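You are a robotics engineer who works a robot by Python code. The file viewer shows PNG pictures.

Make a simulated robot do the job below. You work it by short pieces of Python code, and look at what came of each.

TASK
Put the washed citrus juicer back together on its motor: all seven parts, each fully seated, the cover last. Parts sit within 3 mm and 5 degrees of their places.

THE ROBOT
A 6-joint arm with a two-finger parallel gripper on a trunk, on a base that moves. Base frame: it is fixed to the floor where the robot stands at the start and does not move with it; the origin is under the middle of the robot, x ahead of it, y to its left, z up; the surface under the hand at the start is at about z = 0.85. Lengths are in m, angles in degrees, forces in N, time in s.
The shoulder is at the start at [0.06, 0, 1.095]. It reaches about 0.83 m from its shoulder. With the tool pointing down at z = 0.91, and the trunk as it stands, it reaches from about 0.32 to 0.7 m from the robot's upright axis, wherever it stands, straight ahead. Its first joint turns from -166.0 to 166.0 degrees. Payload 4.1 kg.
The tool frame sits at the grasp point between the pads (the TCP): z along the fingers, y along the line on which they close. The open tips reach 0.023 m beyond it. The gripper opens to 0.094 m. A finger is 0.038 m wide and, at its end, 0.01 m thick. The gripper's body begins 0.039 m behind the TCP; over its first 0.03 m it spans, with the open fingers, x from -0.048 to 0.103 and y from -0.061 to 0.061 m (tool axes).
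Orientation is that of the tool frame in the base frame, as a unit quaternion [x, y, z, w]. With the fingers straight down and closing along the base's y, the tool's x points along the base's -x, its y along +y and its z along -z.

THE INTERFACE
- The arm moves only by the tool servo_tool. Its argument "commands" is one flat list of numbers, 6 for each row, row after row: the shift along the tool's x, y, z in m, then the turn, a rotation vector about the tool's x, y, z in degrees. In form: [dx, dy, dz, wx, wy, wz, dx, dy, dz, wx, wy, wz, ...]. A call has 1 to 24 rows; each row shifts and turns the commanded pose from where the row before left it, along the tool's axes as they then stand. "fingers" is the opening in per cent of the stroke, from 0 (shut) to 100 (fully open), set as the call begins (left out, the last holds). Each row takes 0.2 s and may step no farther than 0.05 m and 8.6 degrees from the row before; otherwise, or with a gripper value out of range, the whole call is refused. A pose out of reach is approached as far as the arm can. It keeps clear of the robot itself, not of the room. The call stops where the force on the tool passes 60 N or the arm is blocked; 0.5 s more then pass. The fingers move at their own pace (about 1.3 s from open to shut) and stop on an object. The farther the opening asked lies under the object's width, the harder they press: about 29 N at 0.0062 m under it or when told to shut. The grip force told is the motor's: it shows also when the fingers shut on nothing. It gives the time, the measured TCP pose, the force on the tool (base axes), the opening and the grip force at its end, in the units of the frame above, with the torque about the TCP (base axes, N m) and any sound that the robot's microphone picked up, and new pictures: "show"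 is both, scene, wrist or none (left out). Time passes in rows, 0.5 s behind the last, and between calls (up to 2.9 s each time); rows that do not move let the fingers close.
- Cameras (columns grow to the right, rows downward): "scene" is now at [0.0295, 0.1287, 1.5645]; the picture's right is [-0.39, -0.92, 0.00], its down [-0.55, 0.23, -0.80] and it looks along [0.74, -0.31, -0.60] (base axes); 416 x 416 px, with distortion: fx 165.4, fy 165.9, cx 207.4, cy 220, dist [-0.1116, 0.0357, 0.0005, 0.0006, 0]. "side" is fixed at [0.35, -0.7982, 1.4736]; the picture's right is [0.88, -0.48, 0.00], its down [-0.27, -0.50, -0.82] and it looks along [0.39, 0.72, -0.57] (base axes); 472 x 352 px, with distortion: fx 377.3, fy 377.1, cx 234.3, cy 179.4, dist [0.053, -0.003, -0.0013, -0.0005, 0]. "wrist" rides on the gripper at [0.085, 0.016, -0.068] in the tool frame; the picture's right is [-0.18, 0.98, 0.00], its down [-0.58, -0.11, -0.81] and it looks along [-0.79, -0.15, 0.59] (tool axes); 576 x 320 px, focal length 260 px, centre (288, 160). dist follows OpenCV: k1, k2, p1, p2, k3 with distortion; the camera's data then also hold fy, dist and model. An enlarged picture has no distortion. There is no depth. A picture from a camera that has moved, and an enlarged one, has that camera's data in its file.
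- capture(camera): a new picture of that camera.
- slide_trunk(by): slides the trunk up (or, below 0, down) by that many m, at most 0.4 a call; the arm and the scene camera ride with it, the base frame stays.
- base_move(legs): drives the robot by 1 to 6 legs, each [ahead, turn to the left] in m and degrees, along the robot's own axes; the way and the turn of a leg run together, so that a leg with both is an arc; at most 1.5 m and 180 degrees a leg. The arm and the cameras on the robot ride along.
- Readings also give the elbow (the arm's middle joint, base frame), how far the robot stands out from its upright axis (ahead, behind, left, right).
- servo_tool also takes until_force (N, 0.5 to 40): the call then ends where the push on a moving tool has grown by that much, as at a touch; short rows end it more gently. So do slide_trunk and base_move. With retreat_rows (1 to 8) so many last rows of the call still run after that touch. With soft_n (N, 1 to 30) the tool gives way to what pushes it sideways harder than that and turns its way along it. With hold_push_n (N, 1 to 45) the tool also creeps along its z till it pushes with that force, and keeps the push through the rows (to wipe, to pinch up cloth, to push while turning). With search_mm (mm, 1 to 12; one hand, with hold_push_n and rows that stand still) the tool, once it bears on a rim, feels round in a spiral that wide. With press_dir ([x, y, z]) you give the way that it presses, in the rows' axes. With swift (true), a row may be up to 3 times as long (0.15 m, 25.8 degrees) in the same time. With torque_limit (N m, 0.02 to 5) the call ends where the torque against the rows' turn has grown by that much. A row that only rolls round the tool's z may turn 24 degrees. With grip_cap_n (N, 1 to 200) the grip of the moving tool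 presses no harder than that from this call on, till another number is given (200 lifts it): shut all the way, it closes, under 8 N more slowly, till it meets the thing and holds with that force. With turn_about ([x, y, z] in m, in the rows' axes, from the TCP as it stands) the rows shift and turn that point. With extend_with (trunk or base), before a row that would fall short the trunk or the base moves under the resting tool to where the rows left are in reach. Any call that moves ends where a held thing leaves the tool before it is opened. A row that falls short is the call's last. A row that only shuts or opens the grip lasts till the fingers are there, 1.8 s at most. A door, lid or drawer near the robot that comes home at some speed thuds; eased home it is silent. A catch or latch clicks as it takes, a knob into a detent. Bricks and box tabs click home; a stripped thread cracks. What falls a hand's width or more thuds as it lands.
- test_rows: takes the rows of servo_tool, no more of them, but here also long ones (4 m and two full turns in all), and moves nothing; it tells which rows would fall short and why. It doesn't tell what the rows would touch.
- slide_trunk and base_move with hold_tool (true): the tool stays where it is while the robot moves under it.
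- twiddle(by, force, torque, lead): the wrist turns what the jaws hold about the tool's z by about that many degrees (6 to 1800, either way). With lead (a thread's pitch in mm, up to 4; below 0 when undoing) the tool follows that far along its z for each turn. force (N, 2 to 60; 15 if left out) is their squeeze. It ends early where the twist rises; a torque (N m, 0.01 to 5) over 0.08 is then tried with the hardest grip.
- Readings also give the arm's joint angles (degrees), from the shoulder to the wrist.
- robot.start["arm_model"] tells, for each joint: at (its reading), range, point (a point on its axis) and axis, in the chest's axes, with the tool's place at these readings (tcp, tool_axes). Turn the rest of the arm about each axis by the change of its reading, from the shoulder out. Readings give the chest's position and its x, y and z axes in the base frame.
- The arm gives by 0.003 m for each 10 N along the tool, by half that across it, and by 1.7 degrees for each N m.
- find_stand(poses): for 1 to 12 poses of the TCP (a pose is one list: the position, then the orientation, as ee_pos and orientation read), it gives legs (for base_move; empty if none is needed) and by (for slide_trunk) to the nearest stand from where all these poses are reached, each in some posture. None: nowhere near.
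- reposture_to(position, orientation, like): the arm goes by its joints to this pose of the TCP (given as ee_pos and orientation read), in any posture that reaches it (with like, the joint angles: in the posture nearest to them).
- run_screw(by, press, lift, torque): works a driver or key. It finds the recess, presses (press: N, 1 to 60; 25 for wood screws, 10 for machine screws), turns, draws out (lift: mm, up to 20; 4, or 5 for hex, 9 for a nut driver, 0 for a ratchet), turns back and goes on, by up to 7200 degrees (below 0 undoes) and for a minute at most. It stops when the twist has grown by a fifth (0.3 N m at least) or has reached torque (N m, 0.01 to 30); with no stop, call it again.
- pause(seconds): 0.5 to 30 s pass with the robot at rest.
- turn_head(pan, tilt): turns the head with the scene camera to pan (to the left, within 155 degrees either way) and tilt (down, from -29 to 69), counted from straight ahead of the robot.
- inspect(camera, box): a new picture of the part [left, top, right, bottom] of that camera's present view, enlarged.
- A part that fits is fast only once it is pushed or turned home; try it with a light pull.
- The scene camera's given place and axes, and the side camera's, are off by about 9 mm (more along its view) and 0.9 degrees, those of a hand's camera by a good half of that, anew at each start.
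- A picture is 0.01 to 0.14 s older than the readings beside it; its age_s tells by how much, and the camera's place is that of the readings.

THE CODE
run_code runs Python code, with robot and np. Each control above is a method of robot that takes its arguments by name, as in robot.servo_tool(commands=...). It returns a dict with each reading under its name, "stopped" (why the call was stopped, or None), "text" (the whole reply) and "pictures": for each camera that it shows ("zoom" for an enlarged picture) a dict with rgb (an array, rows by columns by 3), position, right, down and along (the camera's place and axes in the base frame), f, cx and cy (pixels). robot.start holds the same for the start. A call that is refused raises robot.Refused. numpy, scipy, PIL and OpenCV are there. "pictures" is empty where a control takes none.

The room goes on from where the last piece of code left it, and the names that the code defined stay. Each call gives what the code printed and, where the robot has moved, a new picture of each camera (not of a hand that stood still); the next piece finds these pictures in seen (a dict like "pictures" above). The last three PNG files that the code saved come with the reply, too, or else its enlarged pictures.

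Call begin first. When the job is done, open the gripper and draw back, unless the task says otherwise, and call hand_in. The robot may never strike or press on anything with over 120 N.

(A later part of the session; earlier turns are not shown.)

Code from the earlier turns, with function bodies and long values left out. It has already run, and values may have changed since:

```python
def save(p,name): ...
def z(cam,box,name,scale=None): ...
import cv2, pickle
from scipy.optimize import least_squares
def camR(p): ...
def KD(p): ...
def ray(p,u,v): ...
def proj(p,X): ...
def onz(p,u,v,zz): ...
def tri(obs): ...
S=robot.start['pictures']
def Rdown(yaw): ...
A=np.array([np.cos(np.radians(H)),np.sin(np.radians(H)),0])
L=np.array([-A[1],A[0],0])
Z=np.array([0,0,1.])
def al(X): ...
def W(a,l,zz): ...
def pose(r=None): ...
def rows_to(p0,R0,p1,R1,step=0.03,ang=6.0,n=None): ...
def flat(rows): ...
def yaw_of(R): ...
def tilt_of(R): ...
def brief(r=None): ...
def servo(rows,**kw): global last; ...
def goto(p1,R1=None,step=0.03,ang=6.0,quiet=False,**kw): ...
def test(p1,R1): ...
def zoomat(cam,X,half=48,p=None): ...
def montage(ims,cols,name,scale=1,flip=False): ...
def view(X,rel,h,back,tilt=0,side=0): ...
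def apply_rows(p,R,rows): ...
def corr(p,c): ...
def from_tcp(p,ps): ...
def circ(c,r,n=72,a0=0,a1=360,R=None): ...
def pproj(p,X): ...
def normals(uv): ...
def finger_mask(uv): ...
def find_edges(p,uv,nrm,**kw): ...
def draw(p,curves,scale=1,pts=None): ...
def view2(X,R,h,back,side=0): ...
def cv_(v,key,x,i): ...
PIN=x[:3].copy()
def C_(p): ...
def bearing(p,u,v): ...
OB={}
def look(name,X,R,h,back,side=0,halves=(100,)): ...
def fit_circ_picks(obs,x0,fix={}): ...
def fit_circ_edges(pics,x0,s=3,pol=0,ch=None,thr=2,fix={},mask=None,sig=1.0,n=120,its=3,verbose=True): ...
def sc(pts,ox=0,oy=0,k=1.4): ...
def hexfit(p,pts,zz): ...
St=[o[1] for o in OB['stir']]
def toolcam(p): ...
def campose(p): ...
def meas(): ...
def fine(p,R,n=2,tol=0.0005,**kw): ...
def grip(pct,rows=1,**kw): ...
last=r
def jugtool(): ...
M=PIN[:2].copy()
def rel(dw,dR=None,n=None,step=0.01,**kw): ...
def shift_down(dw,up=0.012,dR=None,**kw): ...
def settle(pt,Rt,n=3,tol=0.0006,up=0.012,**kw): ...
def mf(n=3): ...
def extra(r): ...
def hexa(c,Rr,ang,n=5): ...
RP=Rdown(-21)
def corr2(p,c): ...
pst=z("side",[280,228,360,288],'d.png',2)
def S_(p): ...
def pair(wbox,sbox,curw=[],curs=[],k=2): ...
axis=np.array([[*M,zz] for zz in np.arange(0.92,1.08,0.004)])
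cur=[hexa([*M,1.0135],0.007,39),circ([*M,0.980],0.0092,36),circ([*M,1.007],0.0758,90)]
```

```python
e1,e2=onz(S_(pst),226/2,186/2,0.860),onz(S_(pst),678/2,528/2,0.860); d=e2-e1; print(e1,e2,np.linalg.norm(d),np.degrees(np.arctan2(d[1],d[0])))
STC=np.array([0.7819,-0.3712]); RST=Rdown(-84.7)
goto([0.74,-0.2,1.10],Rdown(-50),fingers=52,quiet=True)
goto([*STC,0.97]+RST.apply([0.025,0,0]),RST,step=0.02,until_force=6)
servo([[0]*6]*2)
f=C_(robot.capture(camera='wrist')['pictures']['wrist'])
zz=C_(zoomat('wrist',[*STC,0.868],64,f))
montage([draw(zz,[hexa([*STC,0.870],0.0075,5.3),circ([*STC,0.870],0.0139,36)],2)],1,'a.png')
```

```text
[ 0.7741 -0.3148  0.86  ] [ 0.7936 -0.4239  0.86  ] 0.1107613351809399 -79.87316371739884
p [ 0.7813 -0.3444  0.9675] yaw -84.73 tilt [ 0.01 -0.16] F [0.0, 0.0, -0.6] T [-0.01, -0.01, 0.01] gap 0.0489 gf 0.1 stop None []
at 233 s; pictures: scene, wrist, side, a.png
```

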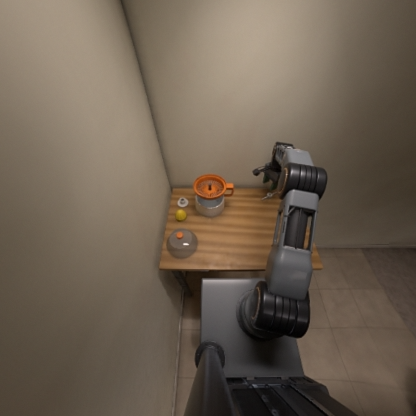

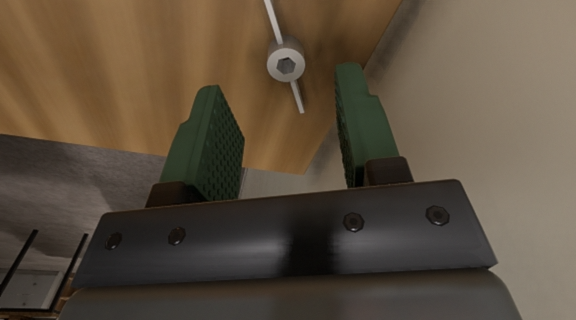

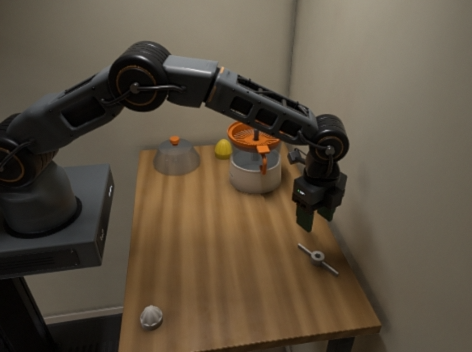

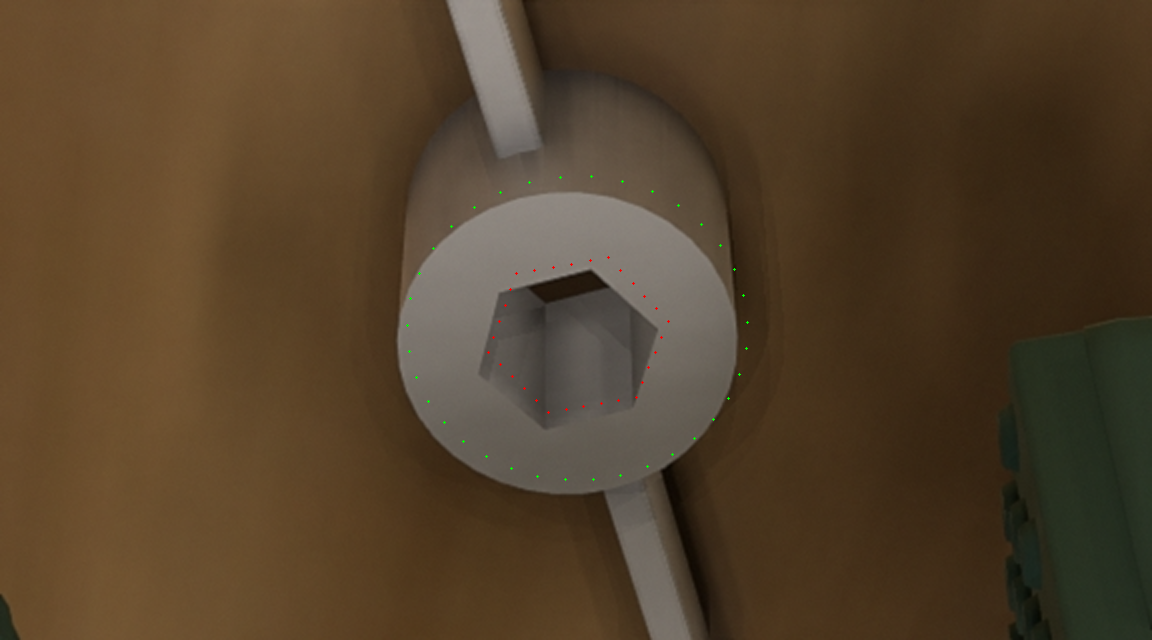

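```python
c,m=hexfit(zz,sc([(499,293),(591,269),(658,328),(635,405),(546,429),(479,374)],k=2),0.870)
print(fit_circ_picks([(zz,sc([(398,345),(738,338),(567,192),(567,494)],k=2))],[*STC,0.87,0.014],fix={2:0.870}))
a_,b_=onz(zz,473/2,0,0.860),onz(zz,672/2,640/2,0.860); d=b_-a_; print('now',np.degrees(np.arctan2(d[1],d[0])))
for p,u1,u2 in [(St[0],(1027-576,0),(722-576,303)),(St[1],(817-576,0),(937-576,320))]:
    a_,b_=onz(p,*u1,0.860),onz(p,*u2,0.860); d=b_-a_; print('earlier',np.degrees(np.arctan2(d[1],d[0])))
hexfit(St[1],sc([(848,460),(883,451),(908,474),(898,506),(862,515),(837,492)],576,320,1),0.870)
a_,b_=onz(S_(S['side']),298,244,0.86),onz(S_(S['side']),338,273,0.86); d=b_-a_; print('start',np.degrees(np.arctan2(d[1],d[0])))
im0=cv2.resize(S['side']['rgb'][228:288,280:360],None,fx=6,fy=6,interpolation=cv2.INTER_CUBIC); im1=cv2.resize(seen['side']['rgb'][228:288,280:360],None,fx=6,fy=6,interpolation=cv2.INTER_CUBIC)
montage([im0,im1],2,'a.png')
```

```text
hex c [ 781.  -372.4  870. ] R [7.6 7.6 7.6 7.6 7.7 7.7] ang [10.9 10.3 10.4 12.1 10.2 10.6] mean 10.7
(array([ 0.781 , -0.3725,  0.87  ,  0.014 ]), array([ 0.,  0., -0., -0.]))
now -80.04657430559975
earlier -79.88097903021601
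earlier -80.37495380335255
hex c [ 782.1 -371.1  870. ] R [7.4 7.6 7.4 7.6 7.8 7.5] ang [3.2 5.8 6.9 5.1 4.9 5.2] mean 5.2
start -78.36139769796105
at 233 s; pictures: a.png
```

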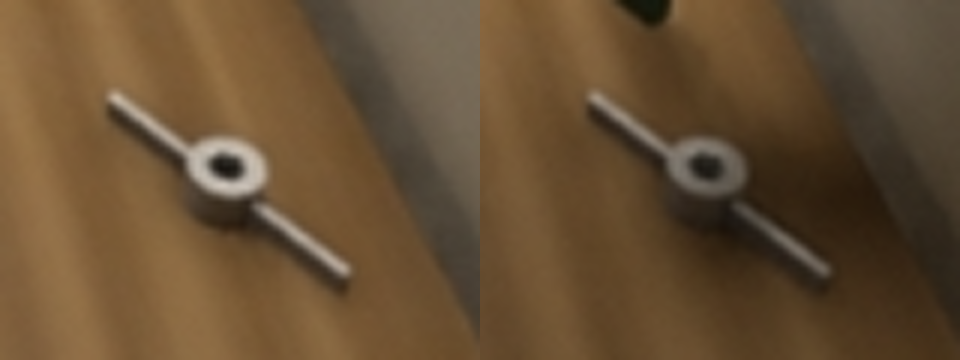

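```python
STC=np.array([0.7812,-0.3722]); RST=Rdown(-80)
goto([*STC,0.935],RST,step=0.01,until_force=5)
f=settle([*STC,0.91],RST,n=2,until_force=5)
pm=meas()[0]
rel([0,0,0.8775-pm[2]],step=0.005,until_force=4); print(extra(last)); brief()
h=meas()[0][2]
pt=toolcam(robot.inspect(camera='wrist',box=[200,60,360,160])['pictures']['zoom'])
montage([draw(pt,[hexa([0,0,h-0.870],0.0076,30),circ([0,0,h-0.870],0.014,36)],2)],1,'a.png')
z("side",[280,205,380,285],'b.png',2)
```

```text
p [ 0.7803 -0.3728  0.937 ] yaw -79.93 tilt [-0.01  0.16] F [-0.4, -0.2, 0.4] T [-0.02, -0.01, -0.01] gap 0.0489 gf 0.0 stop None []
 settle err al [-0.4 -0.  26.2] deg [0.12 0.04 0.08]
 settle err al [-1.   1.3  1.6] deg [0.08 0.12 0.06]
 settle err al [ 1.1 -1.4 -1.4] deg [0.11 0.08 0.08]
[]
p [ 0.7832 -0.3755  0.8779] yaw -79.93 tilt [-0.01  0.16] F [0.2, 0.0, 0.4] T [-0.01, 0.03, 0.03] gap 0.0489 gf 0.0 stop None []
at 242 s; pictures: scene, wrist, side, a.png, b.png
```

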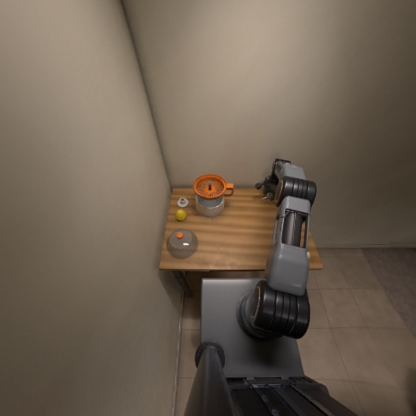

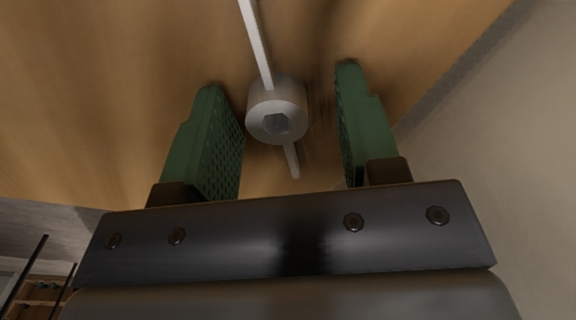

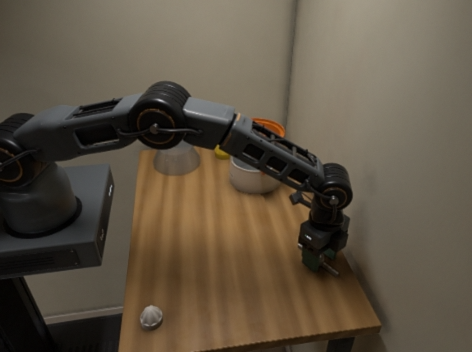

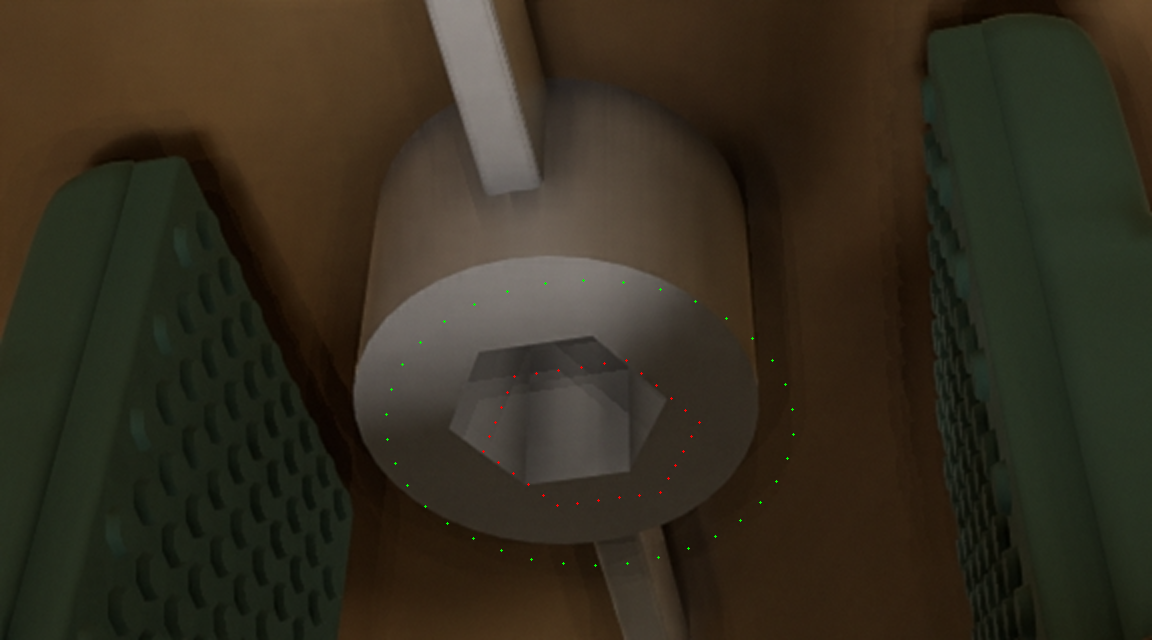

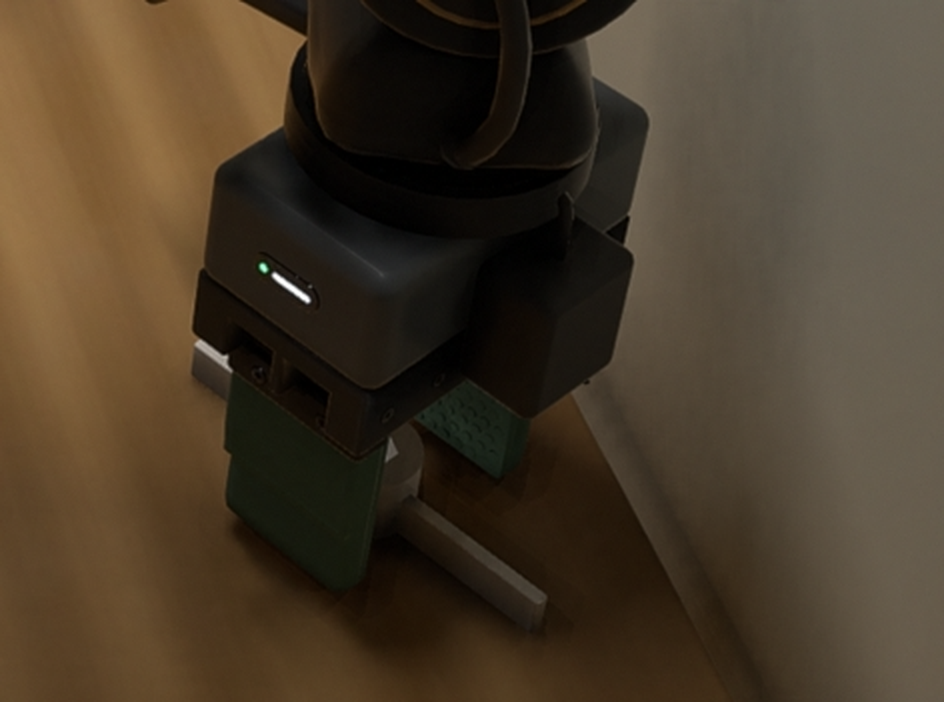

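```python
servo([[0.0015,-0.0017,0,0,0,0],[0]*6],until_force=4); brief()
grip(0,rows=1,grip_cap_n=22); mf()
hg=meas()[0][2]; print('hg',hg)
rel([0,0,0.02],step=0.005); mf()
rel(-0.02*A+[0,0,0.06],step=0.015); brief()
pt=toolcam(robot.inspect(camera='wrist',box=[220,70,340,150])['pictures']['zoom'])
montage([draw(pt,[hexa([0,0,hg-0.870],0.0076,30),circ([0,0,hg-0.870],0.014,36),circ([0,0,hg-0.850],0.014,36)],2)],1,'a.png')
```

```text
p [ 0.7814 -0.3751  0.8787] yaw -79.93 tilt [-0.01  0.16] F [0.5, 0.1, -0.1] T [0.02, -0.04, -0.02] gap 0.0489 gf 0.0 stop None []
p [ 0.7803 -0.3742  0.8789] yaw -79.93 tilt [-0.01  0.16] F [0.6, -0.2, 0.2] T [0.03, -0.01, -0.01] gap 0.0283 gf 19.7 stop None []
  al [860.5 -92.3 878.9] yaw -79.9 F(a,l,z) [ 0.2 -0.2  0.3] T(a,l,z) [ 0.03 -0.01  0.  ] gap 0.0283 []
hg 0.8794965029707832
  al [860.1 -91.5 899.5] yaw -79.9 F(a,l,z) [ 0.1 -0.  -0. ] T(a,l,z) [-0.03 -0.01 -0.01] gap 0.0283 []
p [ 0.7601 -0.3666  0.959 ] yaw -79.93 tilt [-0.01  0.16] F [0.0, -0.5, -0.2] T [-0.02, -0.03, 0.02] gap 0.0283 gf 19.4 stop None []
at 248 s; pictures: scene, wrist, side, a.png
```

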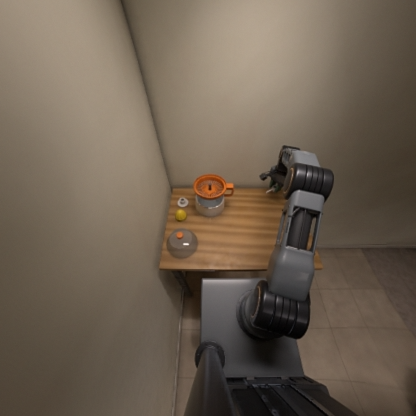

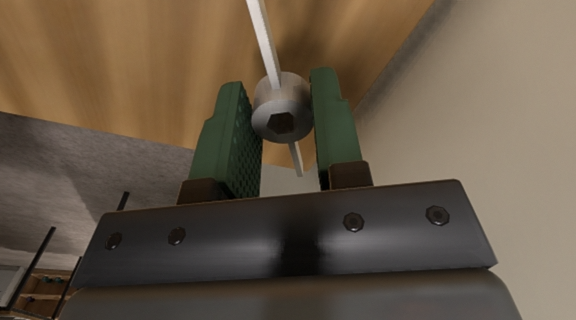

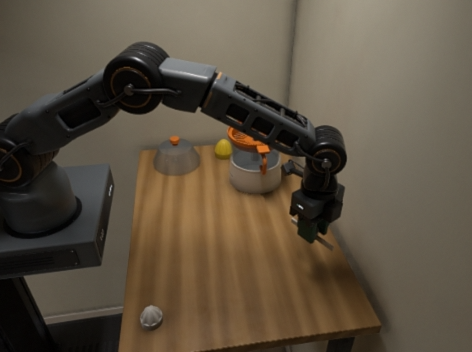

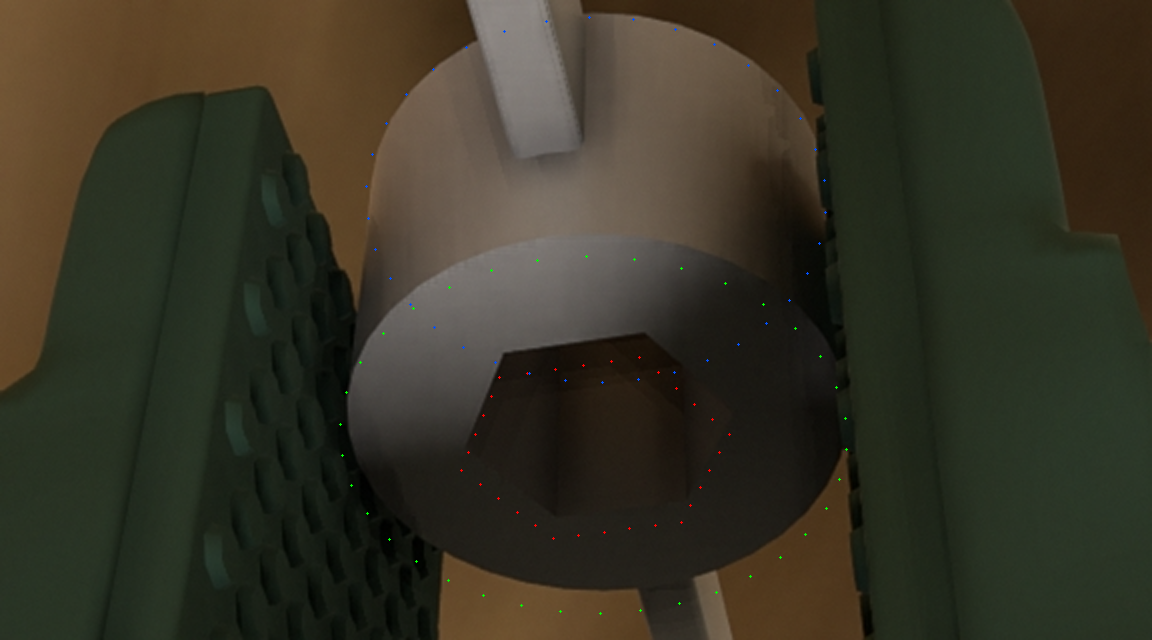

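```python
goto([0.74,-0.33,1.09],RST,step=0.025,quiet=True)
RS2=Rdown(-51)
goto([*M,1.09],RS2,step=0.025)
f=settle([*M,1.052],RS2,n=2)
def trio(wbox,sbox,cbox,curw=None,curs=None):
    pw,psd=pair(wbox,sbox,curw or [axis],curs or [axis]); pc_=z("scene",cbox,'c.png',2); return pw,psd,pc_
pw,psd,psc=trio([220,40,350,140],[215,92,295,152],[175,150,245,220])
```

```text
p [ 0.8265 -0.0344  1.089 ] yaw -51.08 tilt [ 0.11 -0.31] F [0.2, -0.7, 0.3] T [-0.02, 0.0, -0.01] gap 0.0283 gf 19.1 stop None []
 settle err al [-0.1  2.4 36.5] deg [-0.18 -0.01 -0.04]
 settle err al [ 0.8  0.5 -0.6] deg [-0.13  0.05 -0.03]
 settle err al [-1.6  0.2 -0.6] deg [-0.13  0.04  0.02]
at 256 s; pictures: scene, wrist, side, a.png, b.png, c.png
```

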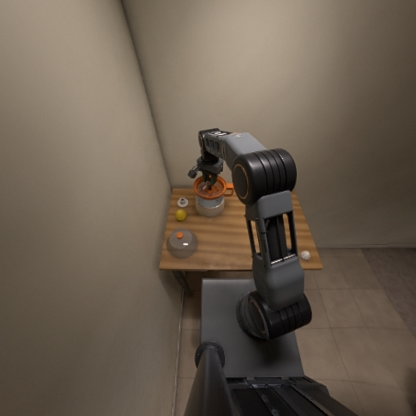

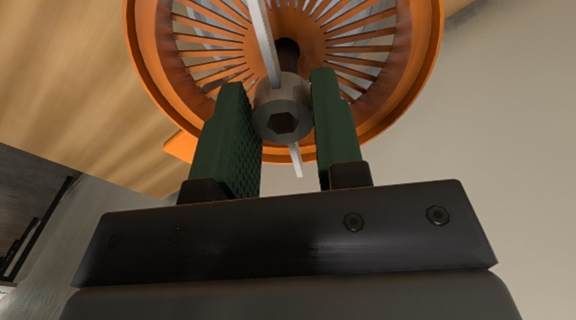

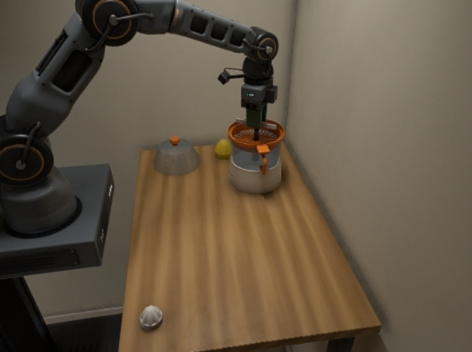

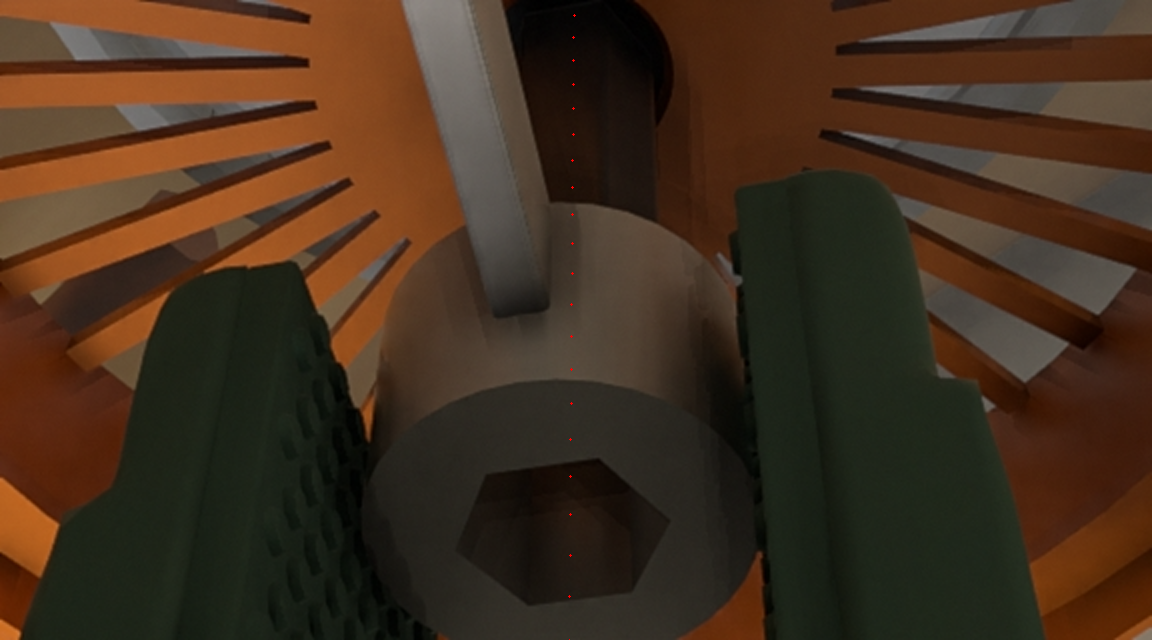

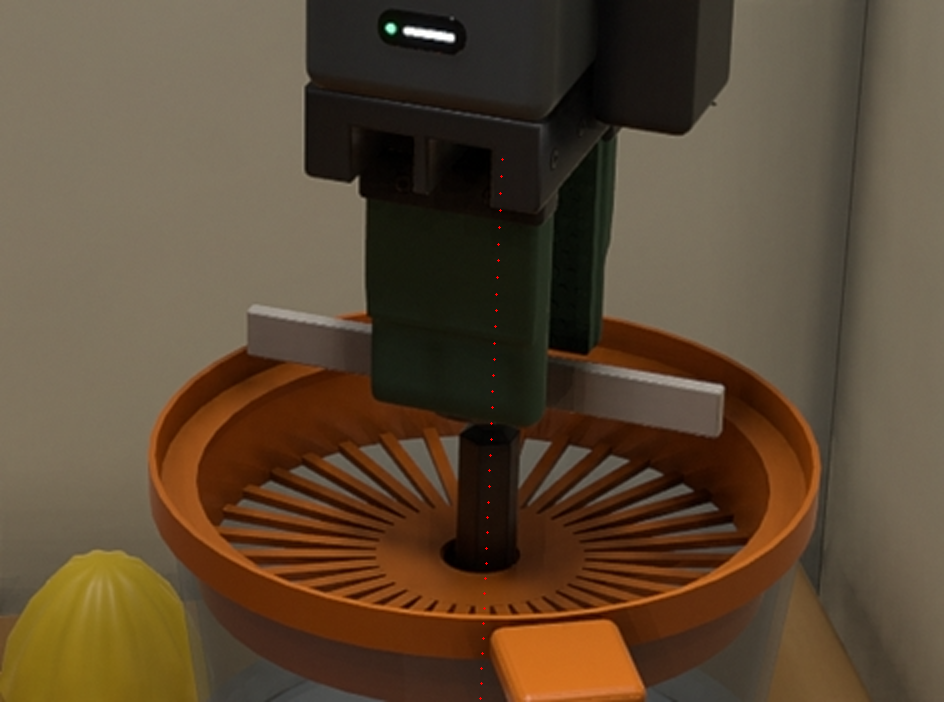

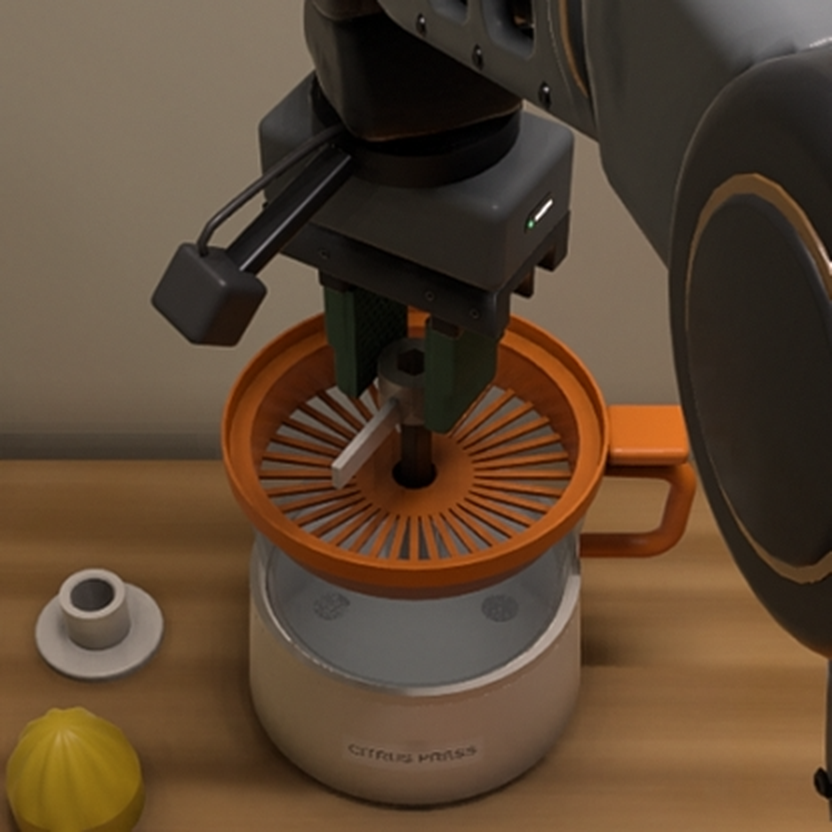

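```python
def solve_off(obs,x0):
    # obs: list of (pic, model points relative to centre, uv); solves centre
    def res(x): return np.concatenate([(pproj(p,x+np.array(P))-np.array(uv)).ravel() for p,P,uv in obs])
    s=least_squares(res,x0,x_scale=1e-3); return s.x,np.round(s.fun,1)
pm,Rm,_=meas(); ux=Rm.apply([1,0,0]); uy=Rm.apply([0,1,0])
hub,e=fit_circ_picks([(pw,sc([(364,520),(762,515),(563,380),(420,425),(700,418)],k=2))],[*M,pm[2]-0.011,0.014],fix={3:0.014}); print('hub from wrist',al(hub[:3])*1000,e)
# blade ends (near face, top and bottom corners) in the side view, sliding only along tool x and z
def res(x):
    c=np.array([*hub[:2],0])+x[0]*ux+x[1]*Z
    P=[c+x[2]*ux-0.0015*uy+0.011*Z,c+x[2]*ux-0.0015*uy,c-x[2]*ux-0.0015*uy+0.011*Z,c-x[2]*ux-0.0015*uy]
    return (pproj(psd,np.array(P))-np.array(sc([(247,311),(247,353),(718,391),(715,436)],k=2))).ravel()
s=least_squares(res,[0,1.023,0.055],x_scale=1e-3); print(s.x,s.fun.round(1)); c=np.array([*hub[:2],0])+s.x[0]*ux
print('hub from side',al(c)*1000,'pin',al(PIN)*1000,'tcp',al(pm)*1000)
print('spindle top side px',pproj(psd,[*M,1.0135])*2)
```

```text
hub from wrist [ 789.1288  243.0884 1039.3725] [ 0.1 -0.1  0.  -0.1  0.1]
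[0.0019 1.0235 0.0556] [ 0.2 -1.5  0.1 -0.6 -0.1  1.  -0.2  1. ]
hub from side [787.5348 244.0646  -0.0025] pin [790.3595 242.4963 934.2516] tcp [ 788.7987  242.6749 1051.4301]
spindle top side px [[491.2786 433.4189]]
at 256 s; pictures: none, as the robot has not moved
```

```python
shift_down(0.0018*A-0.0011*L+[0,0,-0.004],up=0.010); mf()
pw,psd,psc=trio([220,40,350,140],[215,92,295,152],[175,150,245,220])
print(al(meas()[0])*1000)
```

```text
al [ 791.   240.5 1047.2] yaw -51.1 F(a,l,z) [-0.   0.1  0.1] T(a,l,z) [-0.01 -0.03  0.  ] gap 0.0283 []
[ 790.7681  240.7188 1047.3248]
at 258 s; pictures: scene, wrist, side, a.png, b.png, c.png
```

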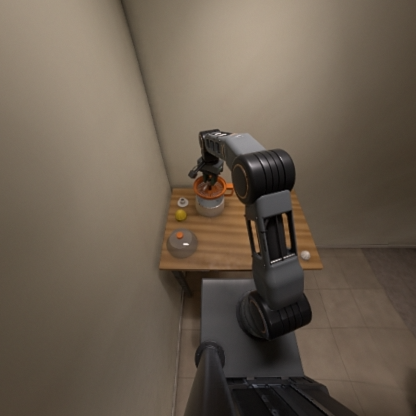

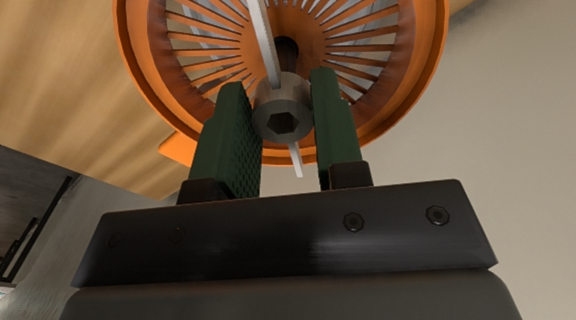

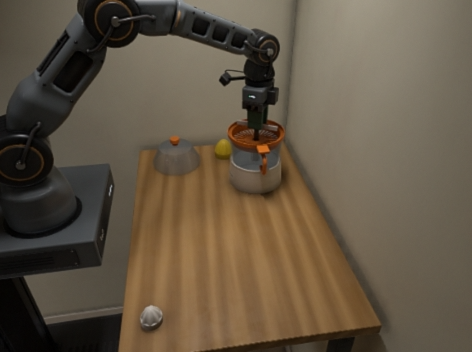

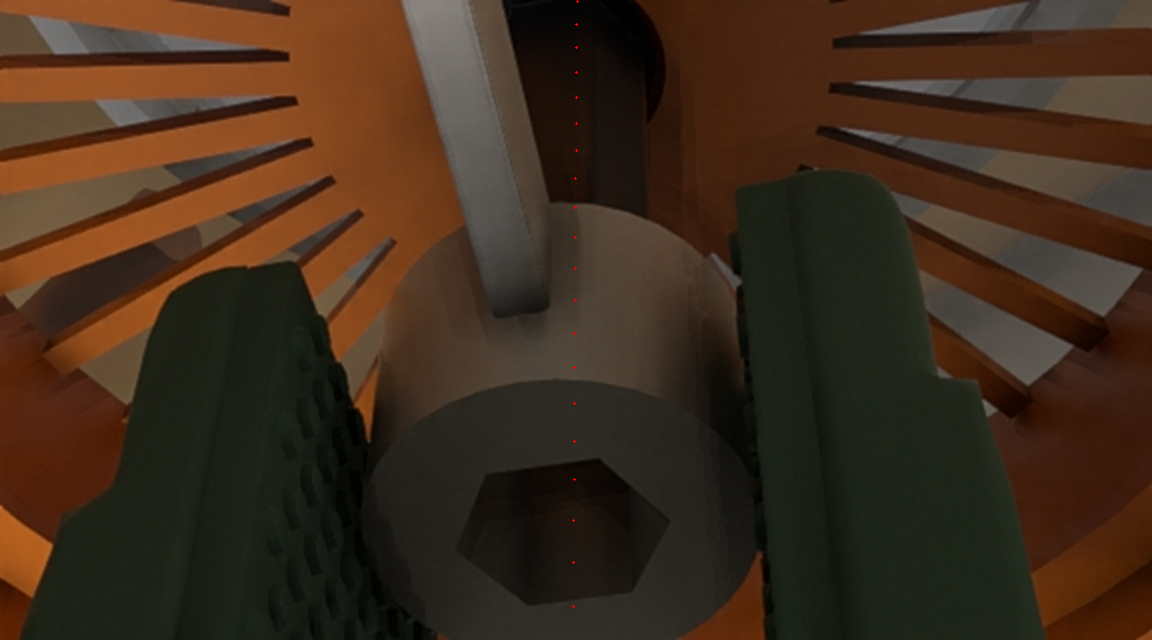

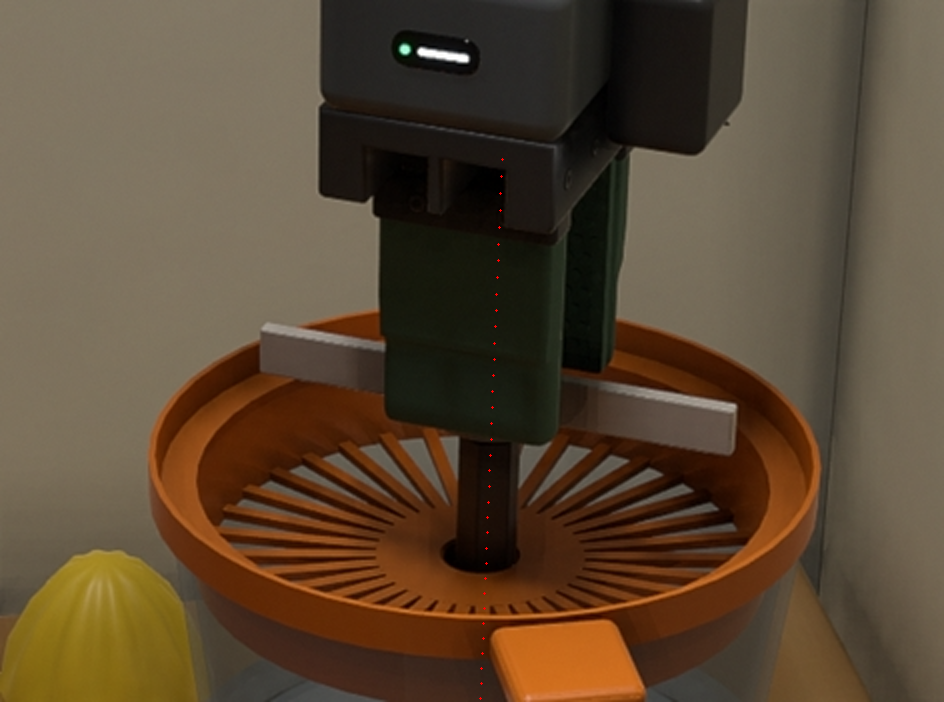

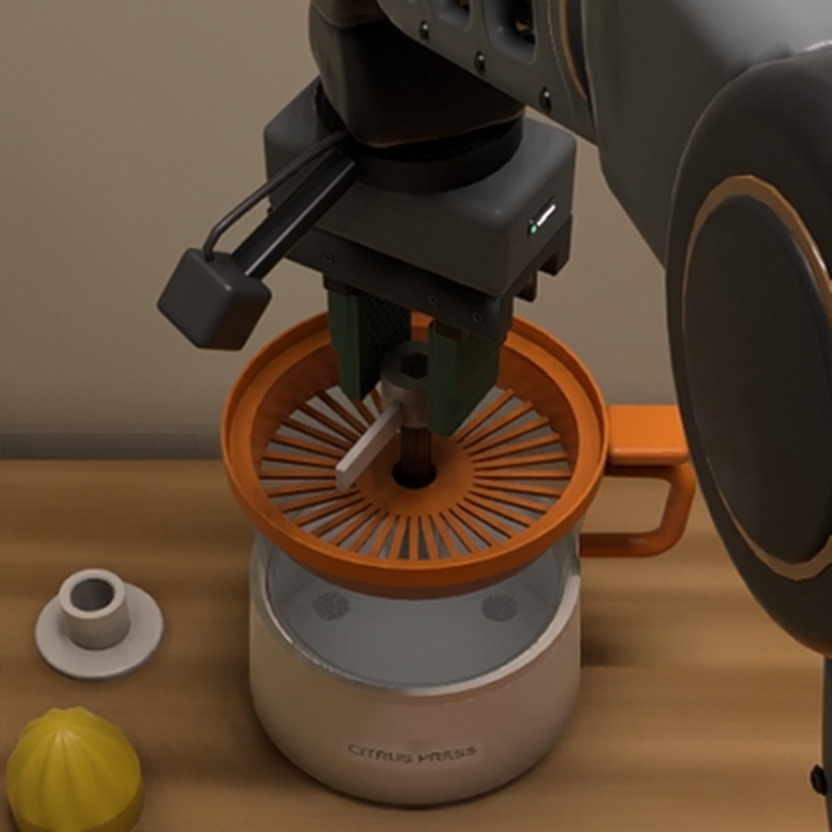

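```python
rel([0,0,-0.012],step=0.001,until_force=3); print(extra(last)); mf()
if not last['stopped'] and pose()[0][2]<1.038:
    rel([0,0,-0.030],step=0.0015,until_force=3); print(extra(last)); mf()
pw,psd,psc=trio([220,40,350,140],[215,102,295,162],[175,150,245,220])
```

```text
[]
  al [ 792.3  238.5 1035.7] yaw -51.1 F(a,l,z) [-0.  -0.1  0.3] T(a,l,z) [-0.    0.04  0.02] gap 0.0283 []
["stopped in row 21: the force on the tool changed by as much as was asked; the commanded pose now lies on the row's line, as far along as the tool got"]
  al [ 792.3  240.7 1010.5] yaw -51.1 F(a,l,z) [-0.3 -0.2  0.5] T(a,l,z) [-0.02  0.    0.01] gap 0.0283 []
at 267 s; pictures: scene, wrist, side, a.png, b.png, c.png
```

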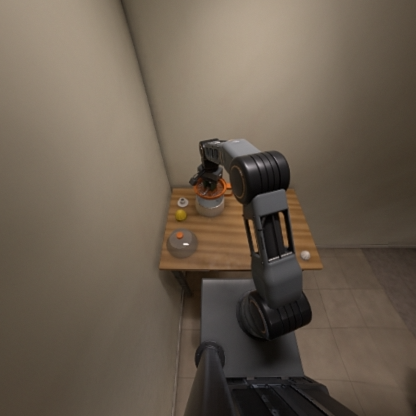

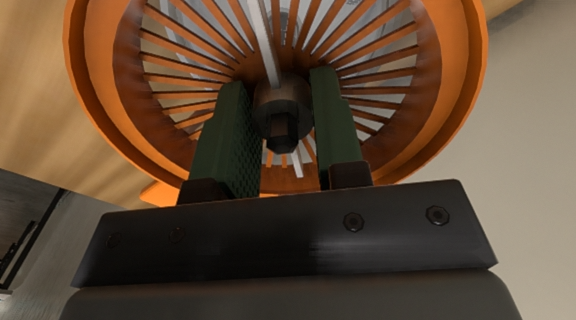

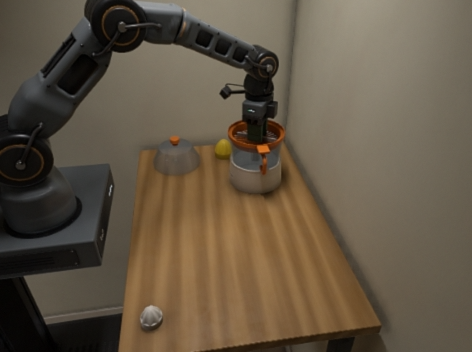

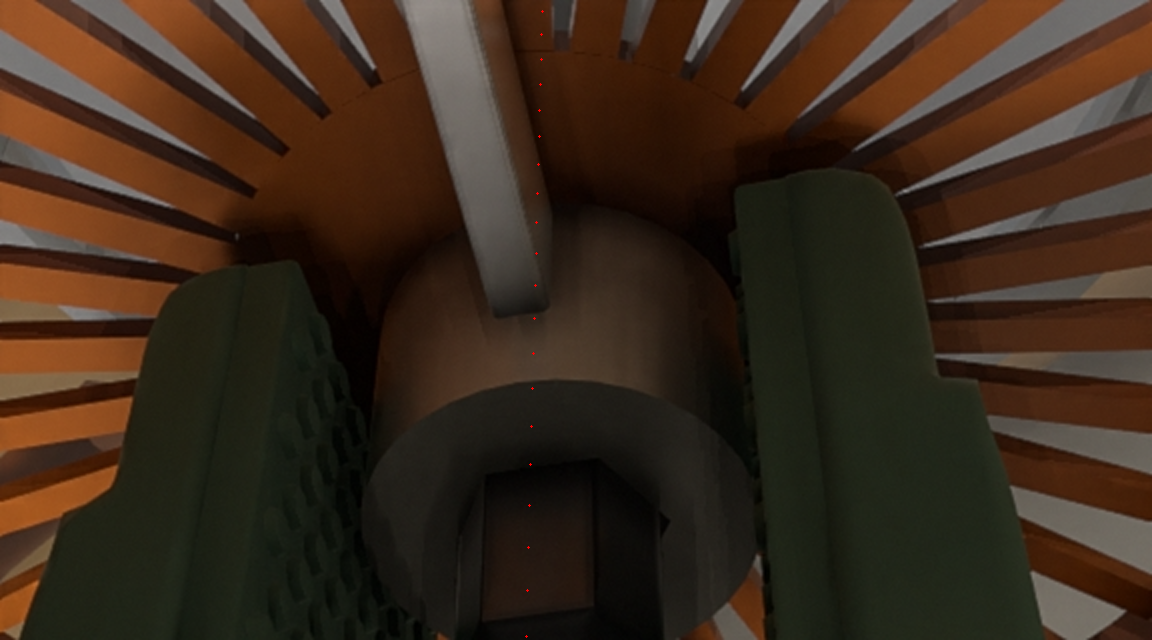

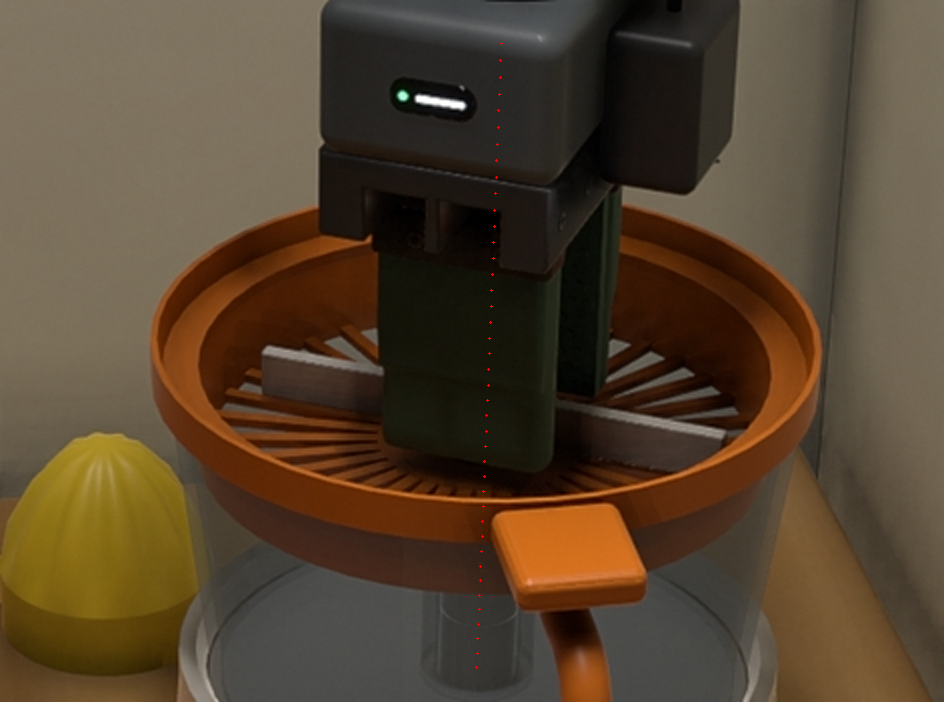

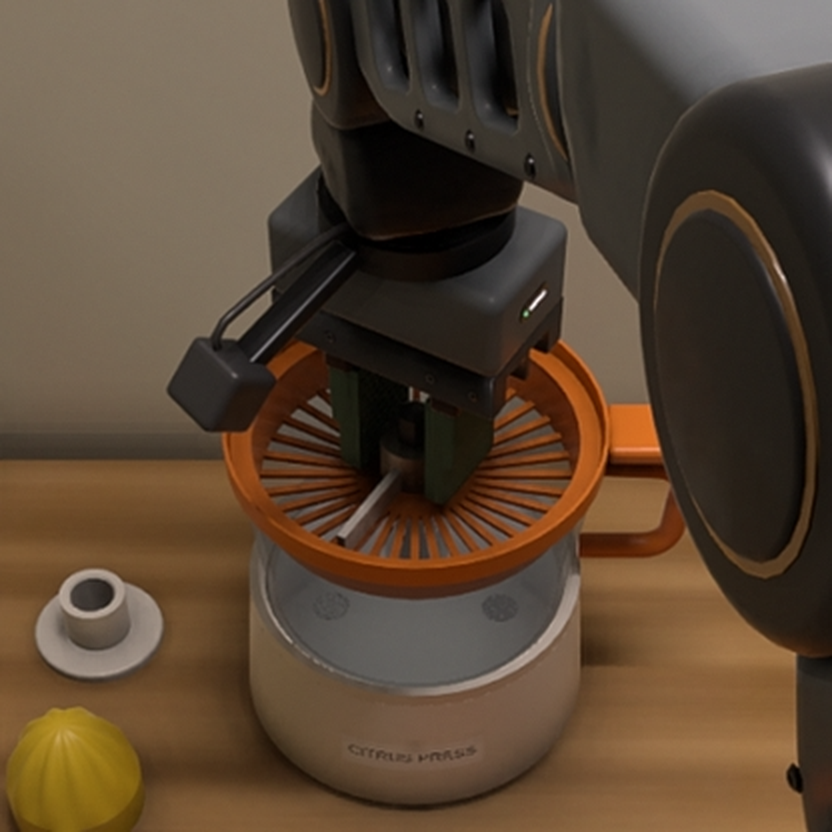

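```python
rel(-0.001*A+0.0003*L,n=1); mf()
grip(50,rows=2)
rel([0,0,0.07],step=0.012); brief()
look('m4',[*M,1.0],RP,0.10,0.06,halves=(140,56))
psd=S_(z("side",[215,105,295,165],'b.png',2))
look('m4',[*M,1.0],Rdown(70),0.10,0.06,halves=(140,56))
psc=z("scene",[175,155,245,225],'c.png',2)
cur=[hexa([*M,1.0135],0.007,39),circ([*M,0.999],0.014,36),circ([*M,1.007],0.0758,90)]
montage([draw(k,cur,1.5) for o in OB['m4'] for k in o[1:]],2,'a.png')
```

```text
al [ 790.8  240.9 1011. ] yaw -51.1 F(a,l,z) [-0.2 -0.1  0.5] T(a,l,z) [0.03 0.01 0.02] gap 0.0283 []
p [ 0.8258 -0.0368  1.0109] yaw -51.08 tilt [ 0.05 -0.15] F [-0.4, 0.1, 0.2] T [0.0, 0.03, 0.04] gap 0.0471 gf 0.0 stop None []
p [ 0.827  -0.0391  1.0816] yaw -51.08 tilt [ 0.11 -0.31] F [0.6, -0.1, -0.2] T [-0.02, -0.01, 0.0] gap 0.0471 gf 0.2 stop None []
p [ 0.7687 -0.0133  1.099 ] yaw -20.73 tilt [0. 0.] F [-0.3, -0.8, 0.3] T [-0.04, 0.0, 0.01] gap 0.0471 gf 0.0 stop None []
p [ 0.8073 -0.0908  1.0987] yaw 69.96 tilt [-0.01  0.41] F [-0.9, 0.0, 0.1] T [0.0, 0.01, 0.0] gap 0.0471 gf 0.1 stop None []
at 277 s; pictures: scene, wrist, side, b.png, c.png, a.png
```

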